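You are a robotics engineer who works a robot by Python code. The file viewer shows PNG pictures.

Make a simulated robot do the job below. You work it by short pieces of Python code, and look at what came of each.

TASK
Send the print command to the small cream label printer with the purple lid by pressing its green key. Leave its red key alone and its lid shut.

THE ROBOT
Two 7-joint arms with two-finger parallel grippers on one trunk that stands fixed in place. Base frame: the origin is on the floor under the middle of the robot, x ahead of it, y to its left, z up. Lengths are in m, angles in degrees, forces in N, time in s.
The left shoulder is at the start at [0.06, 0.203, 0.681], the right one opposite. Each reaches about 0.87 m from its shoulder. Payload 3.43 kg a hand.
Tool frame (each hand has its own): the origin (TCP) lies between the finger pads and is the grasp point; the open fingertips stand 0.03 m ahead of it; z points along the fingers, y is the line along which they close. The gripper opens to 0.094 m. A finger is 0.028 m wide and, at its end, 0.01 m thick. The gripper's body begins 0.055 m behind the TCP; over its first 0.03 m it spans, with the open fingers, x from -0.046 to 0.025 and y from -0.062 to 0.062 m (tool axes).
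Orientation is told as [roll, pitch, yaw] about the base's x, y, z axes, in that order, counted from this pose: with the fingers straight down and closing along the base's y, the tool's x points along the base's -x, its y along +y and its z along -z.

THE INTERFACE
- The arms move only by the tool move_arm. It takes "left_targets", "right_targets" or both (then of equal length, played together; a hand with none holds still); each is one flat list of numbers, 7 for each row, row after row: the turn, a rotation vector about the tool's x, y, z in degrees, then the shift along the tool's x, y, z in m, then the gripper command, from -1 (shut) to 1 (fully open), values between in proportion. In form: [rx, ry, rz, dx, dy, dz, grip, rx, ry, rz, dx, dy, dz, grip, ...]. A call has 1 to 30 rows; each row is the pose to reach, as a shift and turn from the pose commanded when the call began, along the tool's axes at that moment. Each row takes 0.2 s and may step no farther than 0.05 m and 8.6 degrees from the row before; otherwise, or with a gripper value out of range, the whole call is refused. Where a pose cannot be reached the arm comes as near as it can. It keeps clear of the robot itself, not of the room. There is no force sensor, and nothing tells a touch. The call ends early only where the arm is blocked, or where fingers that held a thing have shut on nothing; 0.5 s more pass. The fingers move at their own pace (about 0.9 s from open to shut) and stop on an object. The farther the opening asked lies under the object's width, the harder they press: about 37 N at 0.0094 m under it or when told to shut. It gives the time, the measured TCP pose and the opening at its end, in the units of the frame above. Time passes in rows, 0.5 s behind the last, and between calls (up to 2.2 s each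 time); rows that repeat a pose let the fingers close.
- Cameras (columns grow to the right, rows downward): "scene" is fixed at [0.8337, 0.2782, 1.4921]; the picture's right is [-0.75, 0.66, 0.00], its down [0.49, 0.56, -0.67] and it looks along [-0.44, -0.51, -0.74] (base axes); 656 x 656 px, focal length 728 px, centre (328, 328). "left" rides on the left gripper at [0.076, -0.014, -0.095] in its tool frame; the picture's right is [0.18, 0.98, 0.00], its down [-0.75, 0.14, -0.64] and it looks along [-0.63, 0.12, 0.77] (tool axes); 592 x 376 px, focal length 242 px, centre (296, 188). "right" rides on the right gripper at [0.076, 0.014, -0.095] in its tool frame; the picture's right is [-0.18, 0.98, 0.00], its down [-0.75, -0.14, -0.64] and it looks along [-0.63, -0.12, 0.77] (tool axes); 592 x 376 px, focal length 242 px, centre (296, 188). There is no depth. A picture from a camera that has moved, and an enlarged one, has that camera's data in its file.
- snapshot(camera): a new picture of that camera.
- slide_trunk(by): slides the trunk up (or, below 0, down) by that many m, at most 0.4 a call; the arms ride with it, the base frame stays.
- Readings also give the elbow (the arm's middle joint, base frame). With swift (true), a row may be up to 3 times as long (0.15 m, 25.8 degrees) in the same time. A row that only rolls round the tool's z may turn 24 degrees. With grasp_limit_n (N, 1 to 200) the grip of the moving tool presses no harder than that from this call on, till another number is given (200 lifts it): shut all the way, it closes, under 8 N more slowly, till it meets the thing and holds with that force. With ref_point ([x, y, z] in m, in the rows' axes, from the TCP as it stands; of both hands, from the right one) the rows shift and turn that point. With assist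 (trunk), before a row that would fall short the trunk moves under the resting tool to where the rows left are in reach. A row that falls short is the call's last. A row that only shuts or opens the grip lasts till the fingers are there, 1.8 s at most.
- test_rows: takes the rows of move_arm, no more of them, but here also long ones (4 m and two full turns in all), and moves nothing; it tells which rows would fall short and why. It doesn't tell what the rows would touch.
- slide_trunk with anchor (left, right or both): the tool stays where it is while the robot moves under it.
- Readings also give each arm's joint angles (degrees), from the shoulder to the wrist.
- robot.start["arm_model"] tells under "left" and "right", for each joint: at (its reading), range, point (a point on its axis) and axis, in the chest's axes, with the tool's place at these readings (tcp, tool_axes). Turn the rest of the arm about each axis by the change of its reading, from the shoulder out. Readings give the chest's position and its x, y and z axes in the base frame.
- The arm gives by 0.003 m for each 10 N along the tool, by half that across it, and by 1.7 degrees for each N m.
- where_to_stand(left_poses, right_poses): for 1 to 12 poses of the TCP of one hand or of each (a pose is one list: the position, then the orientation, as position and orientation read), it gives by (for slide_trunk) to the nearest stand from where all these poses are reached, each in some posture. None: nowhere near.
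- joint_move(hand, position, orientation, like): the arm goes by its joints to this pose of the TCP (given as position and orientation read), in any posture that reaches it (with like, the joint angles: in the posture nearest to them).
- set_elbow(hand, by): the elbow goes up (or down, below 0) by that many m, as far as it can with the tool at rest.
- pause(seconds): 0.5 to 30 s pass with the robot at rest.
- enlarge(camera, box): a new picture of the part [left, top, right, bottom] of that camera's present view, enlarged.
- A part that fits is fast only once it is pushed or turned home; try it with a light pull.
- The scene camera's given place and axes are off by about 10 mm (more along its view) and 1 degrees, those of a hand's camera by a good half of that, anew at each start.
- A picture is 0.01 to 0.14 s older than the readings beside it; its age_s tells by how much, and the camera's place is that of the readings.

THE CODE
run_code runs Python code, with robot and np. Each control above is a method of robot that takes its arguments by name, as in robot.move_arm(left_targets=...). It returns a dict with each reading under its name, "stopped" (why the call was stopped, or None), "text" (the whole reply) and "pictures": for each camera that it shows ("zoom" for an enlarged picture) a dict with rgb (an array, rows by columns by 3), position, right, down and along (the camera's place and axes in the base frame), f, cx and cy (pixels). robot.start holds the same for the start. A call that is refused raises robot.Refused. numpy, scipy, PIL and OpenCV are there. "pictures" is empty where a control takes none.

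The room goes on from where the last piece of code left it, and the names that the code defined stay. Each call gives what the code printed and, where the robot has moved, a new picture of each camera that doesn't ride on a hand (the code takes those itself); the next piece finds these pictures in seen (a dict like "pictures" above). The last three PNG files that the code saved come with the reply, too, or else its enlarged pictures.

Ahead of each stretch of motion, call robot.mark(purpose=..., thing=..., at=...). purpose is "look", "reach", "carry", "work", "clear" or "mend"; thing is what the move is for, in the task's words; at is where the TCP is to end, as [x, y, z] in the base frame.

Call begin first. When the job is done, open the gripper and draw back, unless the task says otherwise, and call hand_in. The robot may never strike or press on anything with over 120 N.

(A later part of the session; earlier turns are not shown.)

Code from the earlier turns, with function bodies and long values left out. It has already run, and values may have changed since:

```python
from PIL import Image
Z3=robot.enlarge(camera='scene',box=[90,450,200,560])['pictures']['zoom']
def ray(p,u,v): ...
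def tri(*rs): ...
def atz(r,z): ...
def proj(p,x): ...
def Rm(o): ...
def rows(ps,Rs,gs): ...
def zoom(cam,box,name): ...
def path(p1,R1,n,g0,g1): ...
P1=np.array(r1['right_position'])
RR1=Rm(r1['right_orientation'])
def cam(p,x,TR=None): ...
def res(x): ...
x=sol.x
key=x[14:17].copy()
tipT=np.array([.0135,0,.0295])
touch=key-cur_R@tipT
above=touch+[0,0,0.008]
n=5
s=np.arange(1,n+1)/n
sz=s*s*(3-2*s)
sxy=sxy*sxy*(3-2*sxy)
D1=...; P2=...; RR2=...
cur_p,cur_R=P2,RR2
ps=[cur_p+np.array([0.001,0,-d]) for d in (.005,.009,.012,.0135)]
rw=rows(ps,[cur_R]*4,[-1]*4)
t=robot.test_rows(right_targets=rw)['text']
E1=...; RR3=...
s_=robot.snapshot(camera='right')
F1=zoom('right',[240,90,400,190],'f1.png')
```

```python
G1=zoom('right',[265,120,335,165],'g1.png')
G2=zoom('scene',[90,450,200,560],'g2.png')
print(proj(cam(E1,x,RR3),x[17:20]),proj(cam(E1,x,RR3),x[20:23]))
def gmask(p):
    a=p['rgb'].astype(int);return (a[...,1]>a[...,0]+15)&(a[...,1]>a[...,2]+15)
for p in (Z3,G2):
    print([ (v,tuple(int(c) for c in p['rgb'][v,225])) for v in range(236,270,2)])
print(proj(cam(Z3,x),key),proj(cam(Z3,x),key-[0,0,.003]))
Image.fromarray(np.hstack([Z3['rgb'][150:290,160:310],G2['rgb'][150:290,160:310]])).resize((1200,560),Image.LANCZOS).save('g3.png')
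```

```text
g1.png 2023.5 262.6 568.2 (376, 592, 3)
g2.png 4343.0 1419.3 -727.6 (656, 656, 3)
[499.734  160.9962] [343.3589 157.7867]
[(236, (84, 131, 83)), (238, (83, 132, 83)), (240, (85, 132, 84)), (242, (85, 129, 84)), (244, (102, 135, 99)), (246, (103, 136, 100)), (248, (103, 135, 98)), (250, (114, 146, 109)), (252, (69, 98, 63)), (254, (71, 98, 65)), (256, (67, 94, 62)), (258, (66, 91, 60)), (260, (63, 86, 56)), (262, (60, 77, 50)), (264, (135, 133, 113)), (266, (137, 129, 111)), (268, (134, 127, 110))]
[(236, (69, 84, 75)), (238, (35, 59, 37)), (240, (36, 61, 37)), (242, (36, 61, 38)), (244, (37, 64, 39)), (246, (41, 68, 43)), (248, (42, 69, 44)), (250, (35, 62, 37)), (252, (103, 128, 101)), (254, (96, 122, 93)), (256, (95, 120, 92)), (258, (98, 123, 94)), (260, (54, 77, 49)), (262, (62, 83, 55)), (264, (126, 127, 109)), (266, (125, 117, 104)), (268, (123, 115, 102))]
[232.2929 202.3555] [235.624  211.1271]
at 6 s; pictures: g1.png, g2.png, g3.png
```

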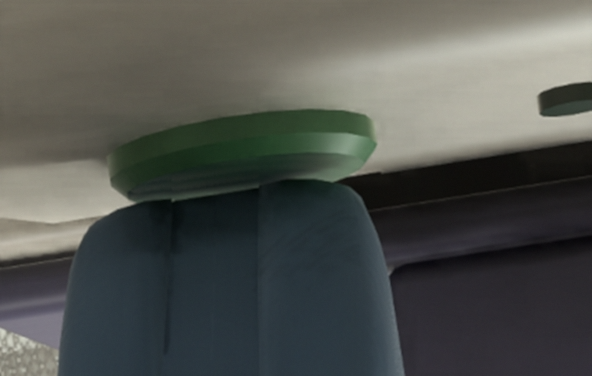

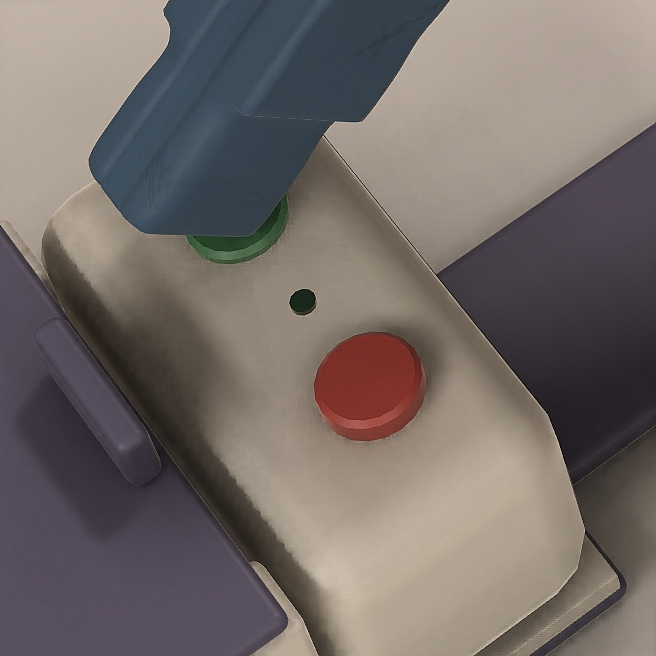

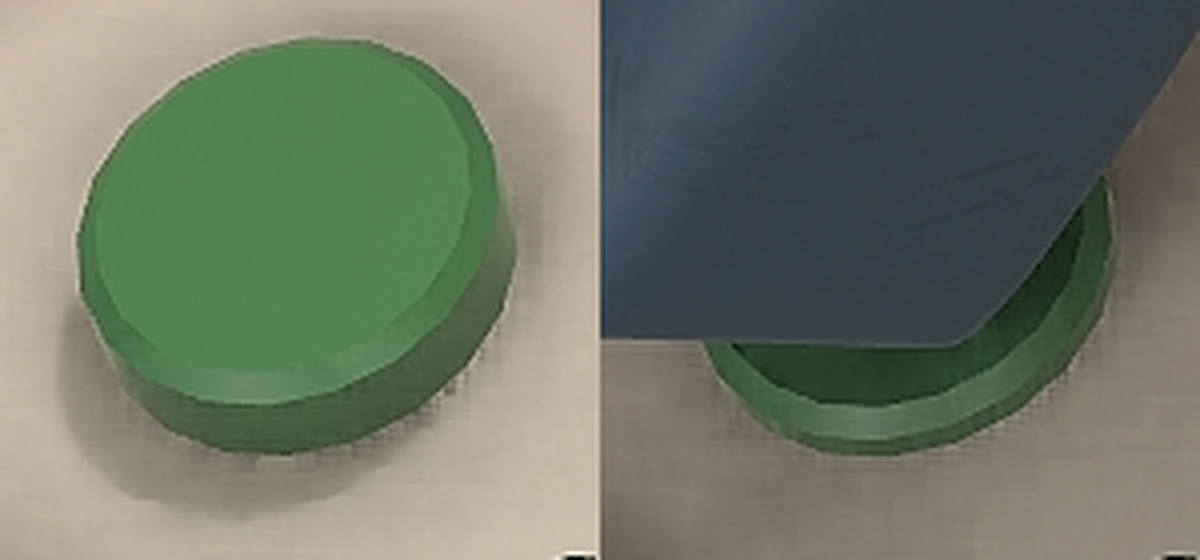

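```python
cur_p=ps[-1].copy()
tg=cur_p+[0,0,-.002]
robot.mark(purpose='work',thing='green key of the label printer',at=list(map(float,tg)))
r4=robot.move_arm(right_targets=rows([tg],[cur_R],[-1]));print(r4['text'])
cur_p=tg
P4=np.array(r4['right_position']);RR4=Rm(r4['right_orientation']);print('tip',P4+RR4@tipT)
I1=zoom('right',[205,0,445,175],'i1.png')
I2=zoom('scene',[90,450,200,560],'i2.png')
Image.fromarray(np.hstack([G2['rgb'][150:290,160:310],I2['rgb'][150:290,160:310]])).resize((1200,560),Image.LANCZOS).save('i3.png')
```

```text
clock: 7.1
left_position: [0.3037, 0.0741, 0.9825]
left_orientation: [-0.1, 0.0, 0.0]
left_width: 0.094
left_joint angles: [-69.5, 7.4, -22.2, 72.2, -11.9, 115.2, 43.3]
left_elbow: [0.1036, 0.2503, 1.0199]
right_position: [0.7129, -0.1442, 0.8473]
right_orientation: [0.5, -50.9, -0.4]
right_width: 0.0001
right_joint angles: [127.7, -42.6, 115.1, 71.4, 25.8, 35.2, -9.9]
right_elbow: [0.2337, -0.1235, 0.9686]
right joints allow a turn about the tool's z of: [200.0, -160.0]
trunk travel left (down, up): [-0.236, 0.014]
chest position: [0.0011, -0.0002, 0.6807]
chest axes: [[1.0, 0.0, -0.0007], [0.0, 1.0, -0.0004], [0.0007, 0.0004, 1.0]]
tip [ 0.7273 -0.144   0.8182]
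i1.png 520.3 233.7 403.9 (376, 592, 3)
i2.png 4343.0 1419.3 -727.6 (656, 656, 3)
at 7 s; pictures: scene, i1.png, i2.png, i3.png
```

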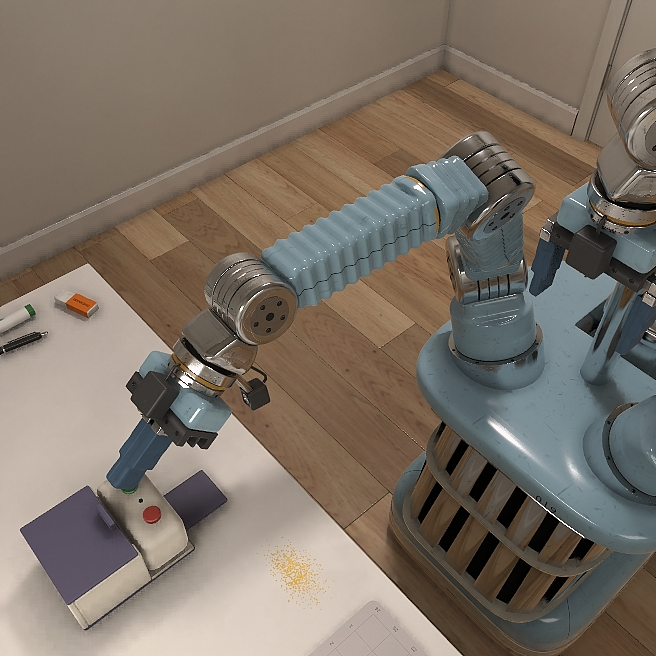

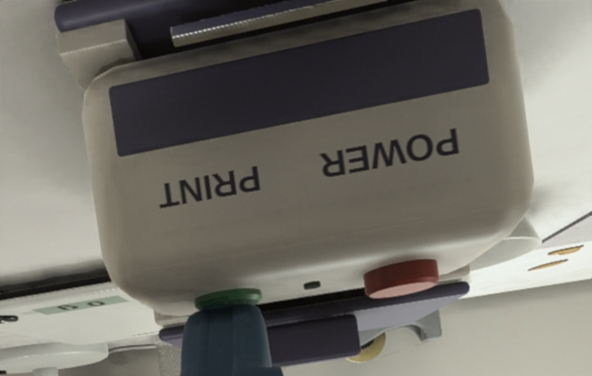

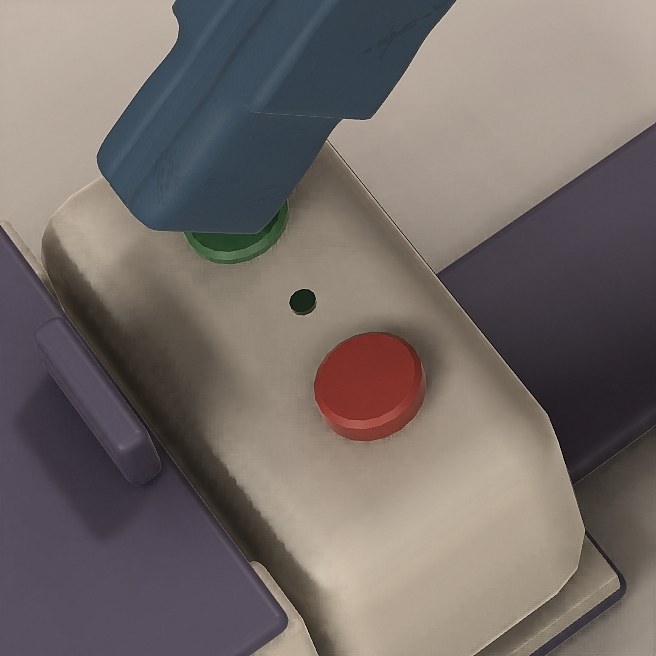

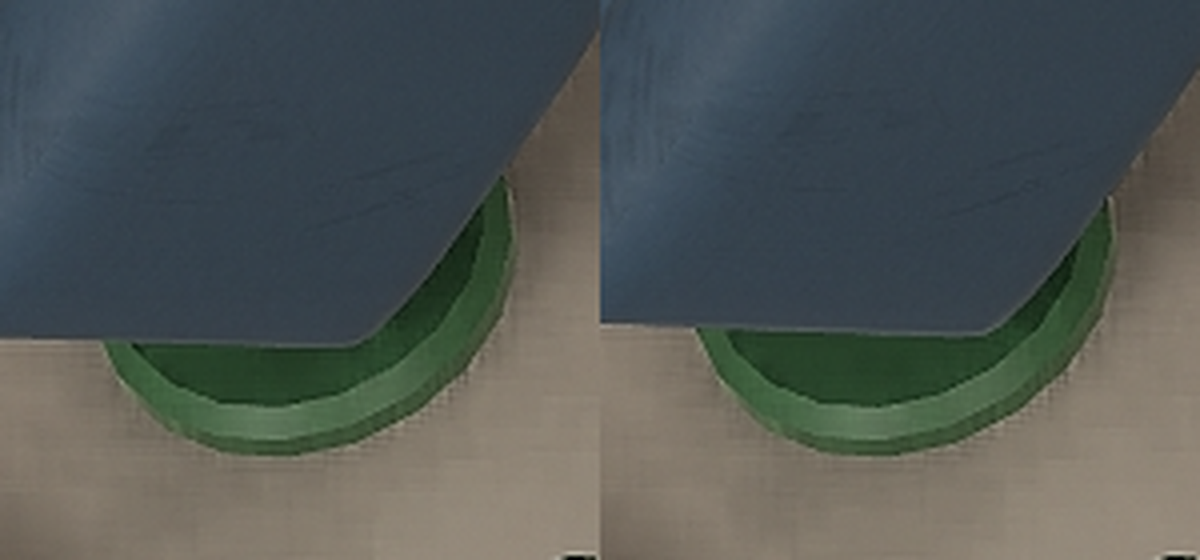

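```python
offs=[(0,.008),(-.003,.024),(-.014,.045),(-.038,.068),(-.070,.087),(-.100,.100),(-.122,.107),(-.132,.110)]
ps=[cur_p+np.array([a,0,b]) for a,b in offs]
rw=rows(ps,[cur_R]*8,[-1,-1,-1,-.5,0,.5,1,1])
t=robot.test_rows(right_targets=rw)['text'];print(t)
if 'every row is in reach' in t:
    robot.mark(purpose='clear',thing='green key of the label printer',at=list(map(float,ps[-1])))
    r5=robot.move_arm(right_targets=rw);print(r5['text'])
    cur_p=ps[-1]
    J1=zoom('scene',[10,430,240,656],'j1.png')
    J2=zoom('right',[220,0,420,127],'j2.png')
```

```text
every row is in reach
clock: 9.1
left_position: [0.3043, 0.0738, 0.9826]
left_orientation: [-0.1, 0.0, 0.0]
left_width: 0.094
left_joint angles: [-69.5, 7.4, -22.2, 72.1, -11.9, 115.4, 43.3]
left_elbow: [0.1036, 0.2503, 1.0199]
right_position: [0.582, -0.143, 0.9515]
right_orientation: [-0.2, -50.0, 0.2]
right_width: 0.094
right_joint angles: [95.0, -30.9, 91.3, 82.0, 13.0, 45.8, -2.7]
right_elbow: [0.1137, -0.1394, 1.0173]
right joints allow a turn about the tool's z of: [200.0, -200.0]
trunk travel left (down, up): [-0.236, 0.014]
chest position: [0.0016, -0.0004, 0.6806]
chest axes: [[1.0, 0.0, -0.0016], [0.0, 1.0, -0.0001], [0.0016, 0.0001, 1.0]]
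j1.png 2077.1 907.0 -279.5 (656, 656, 3)
j2.png 716.8 225.0 556.5 (376, 592, 3)
at 9 s; pictures: scene, j1.png, j2.png
```

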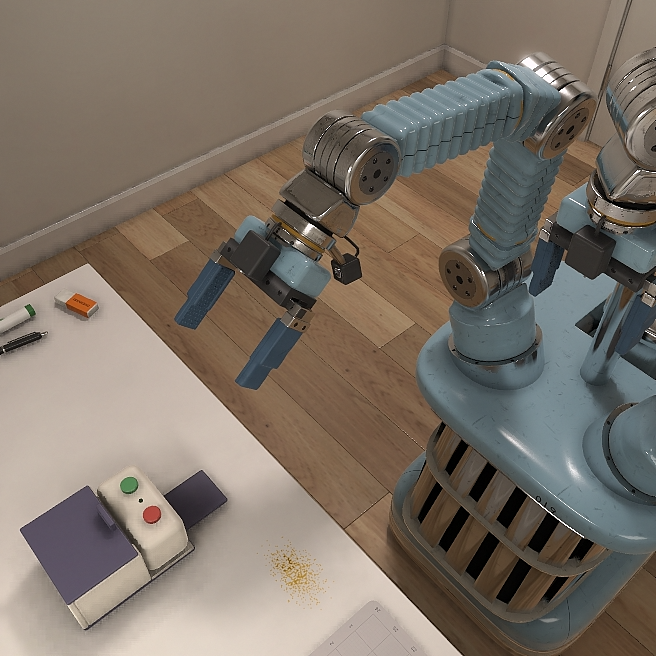

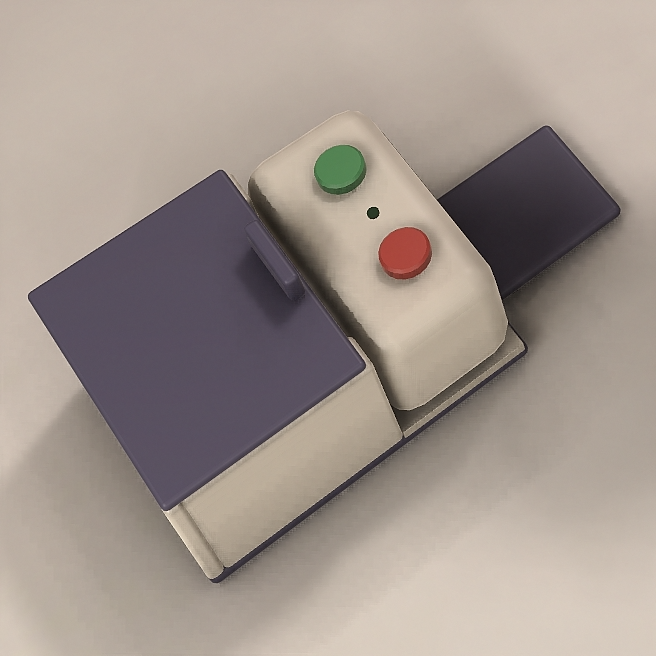

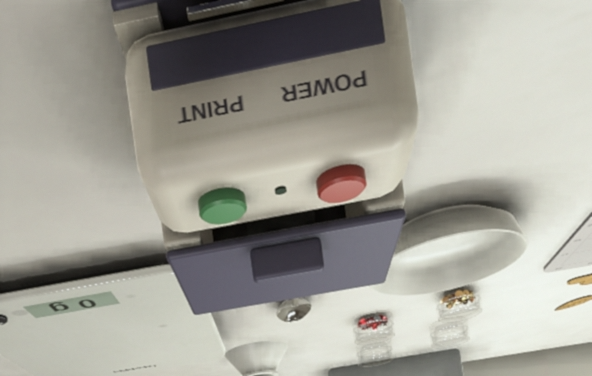

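```python
robot.pause(seconds=2)
K1=zoom('scene',[10,430,240,656],'k1.png')
K2=zoom('right',[220,0,420,127],'k2.png')
```

```text
k1.png 2077.1 907.0 -279.5 (656, 656, 3)
k2.png 716.8 225.0 556.5 (376, 592, 3)
at 11 s; pictures: scene, k1.png, k2.png
```

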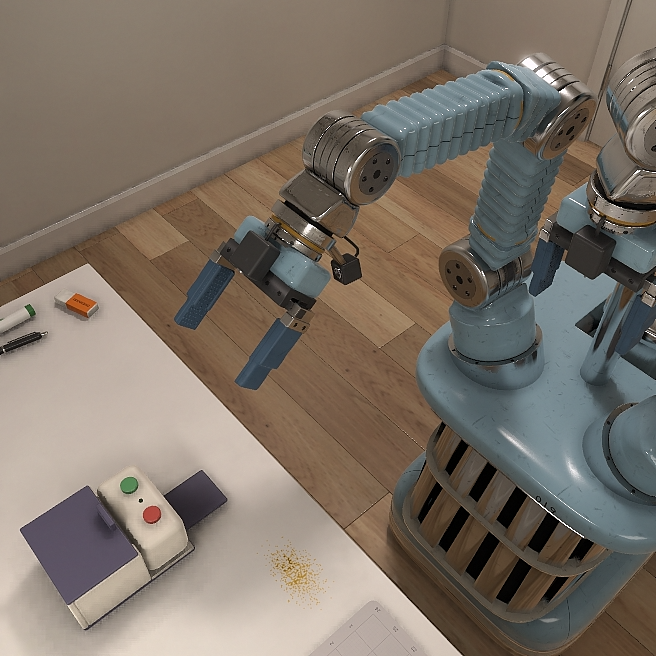

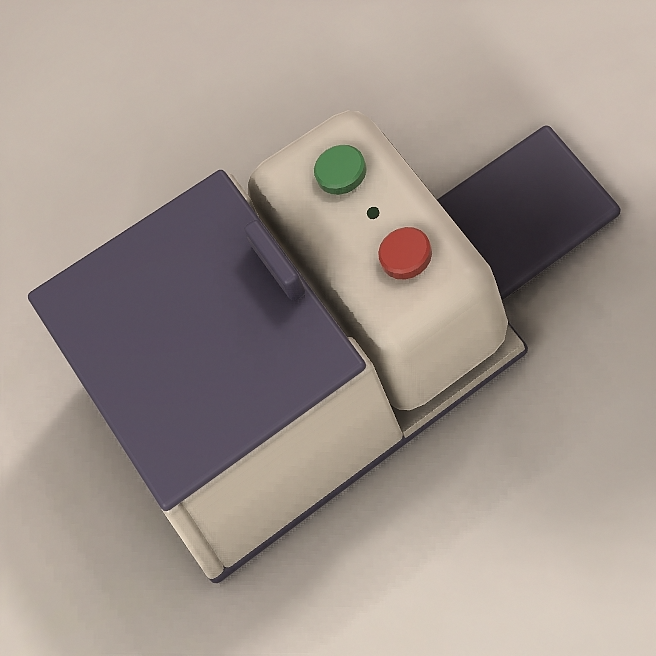

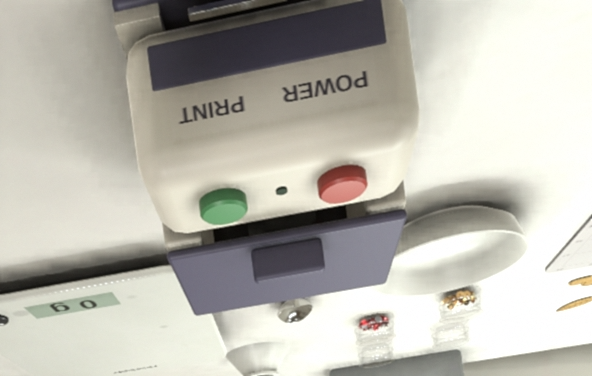

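Request:
hand_in()

```text
Handed in.
```

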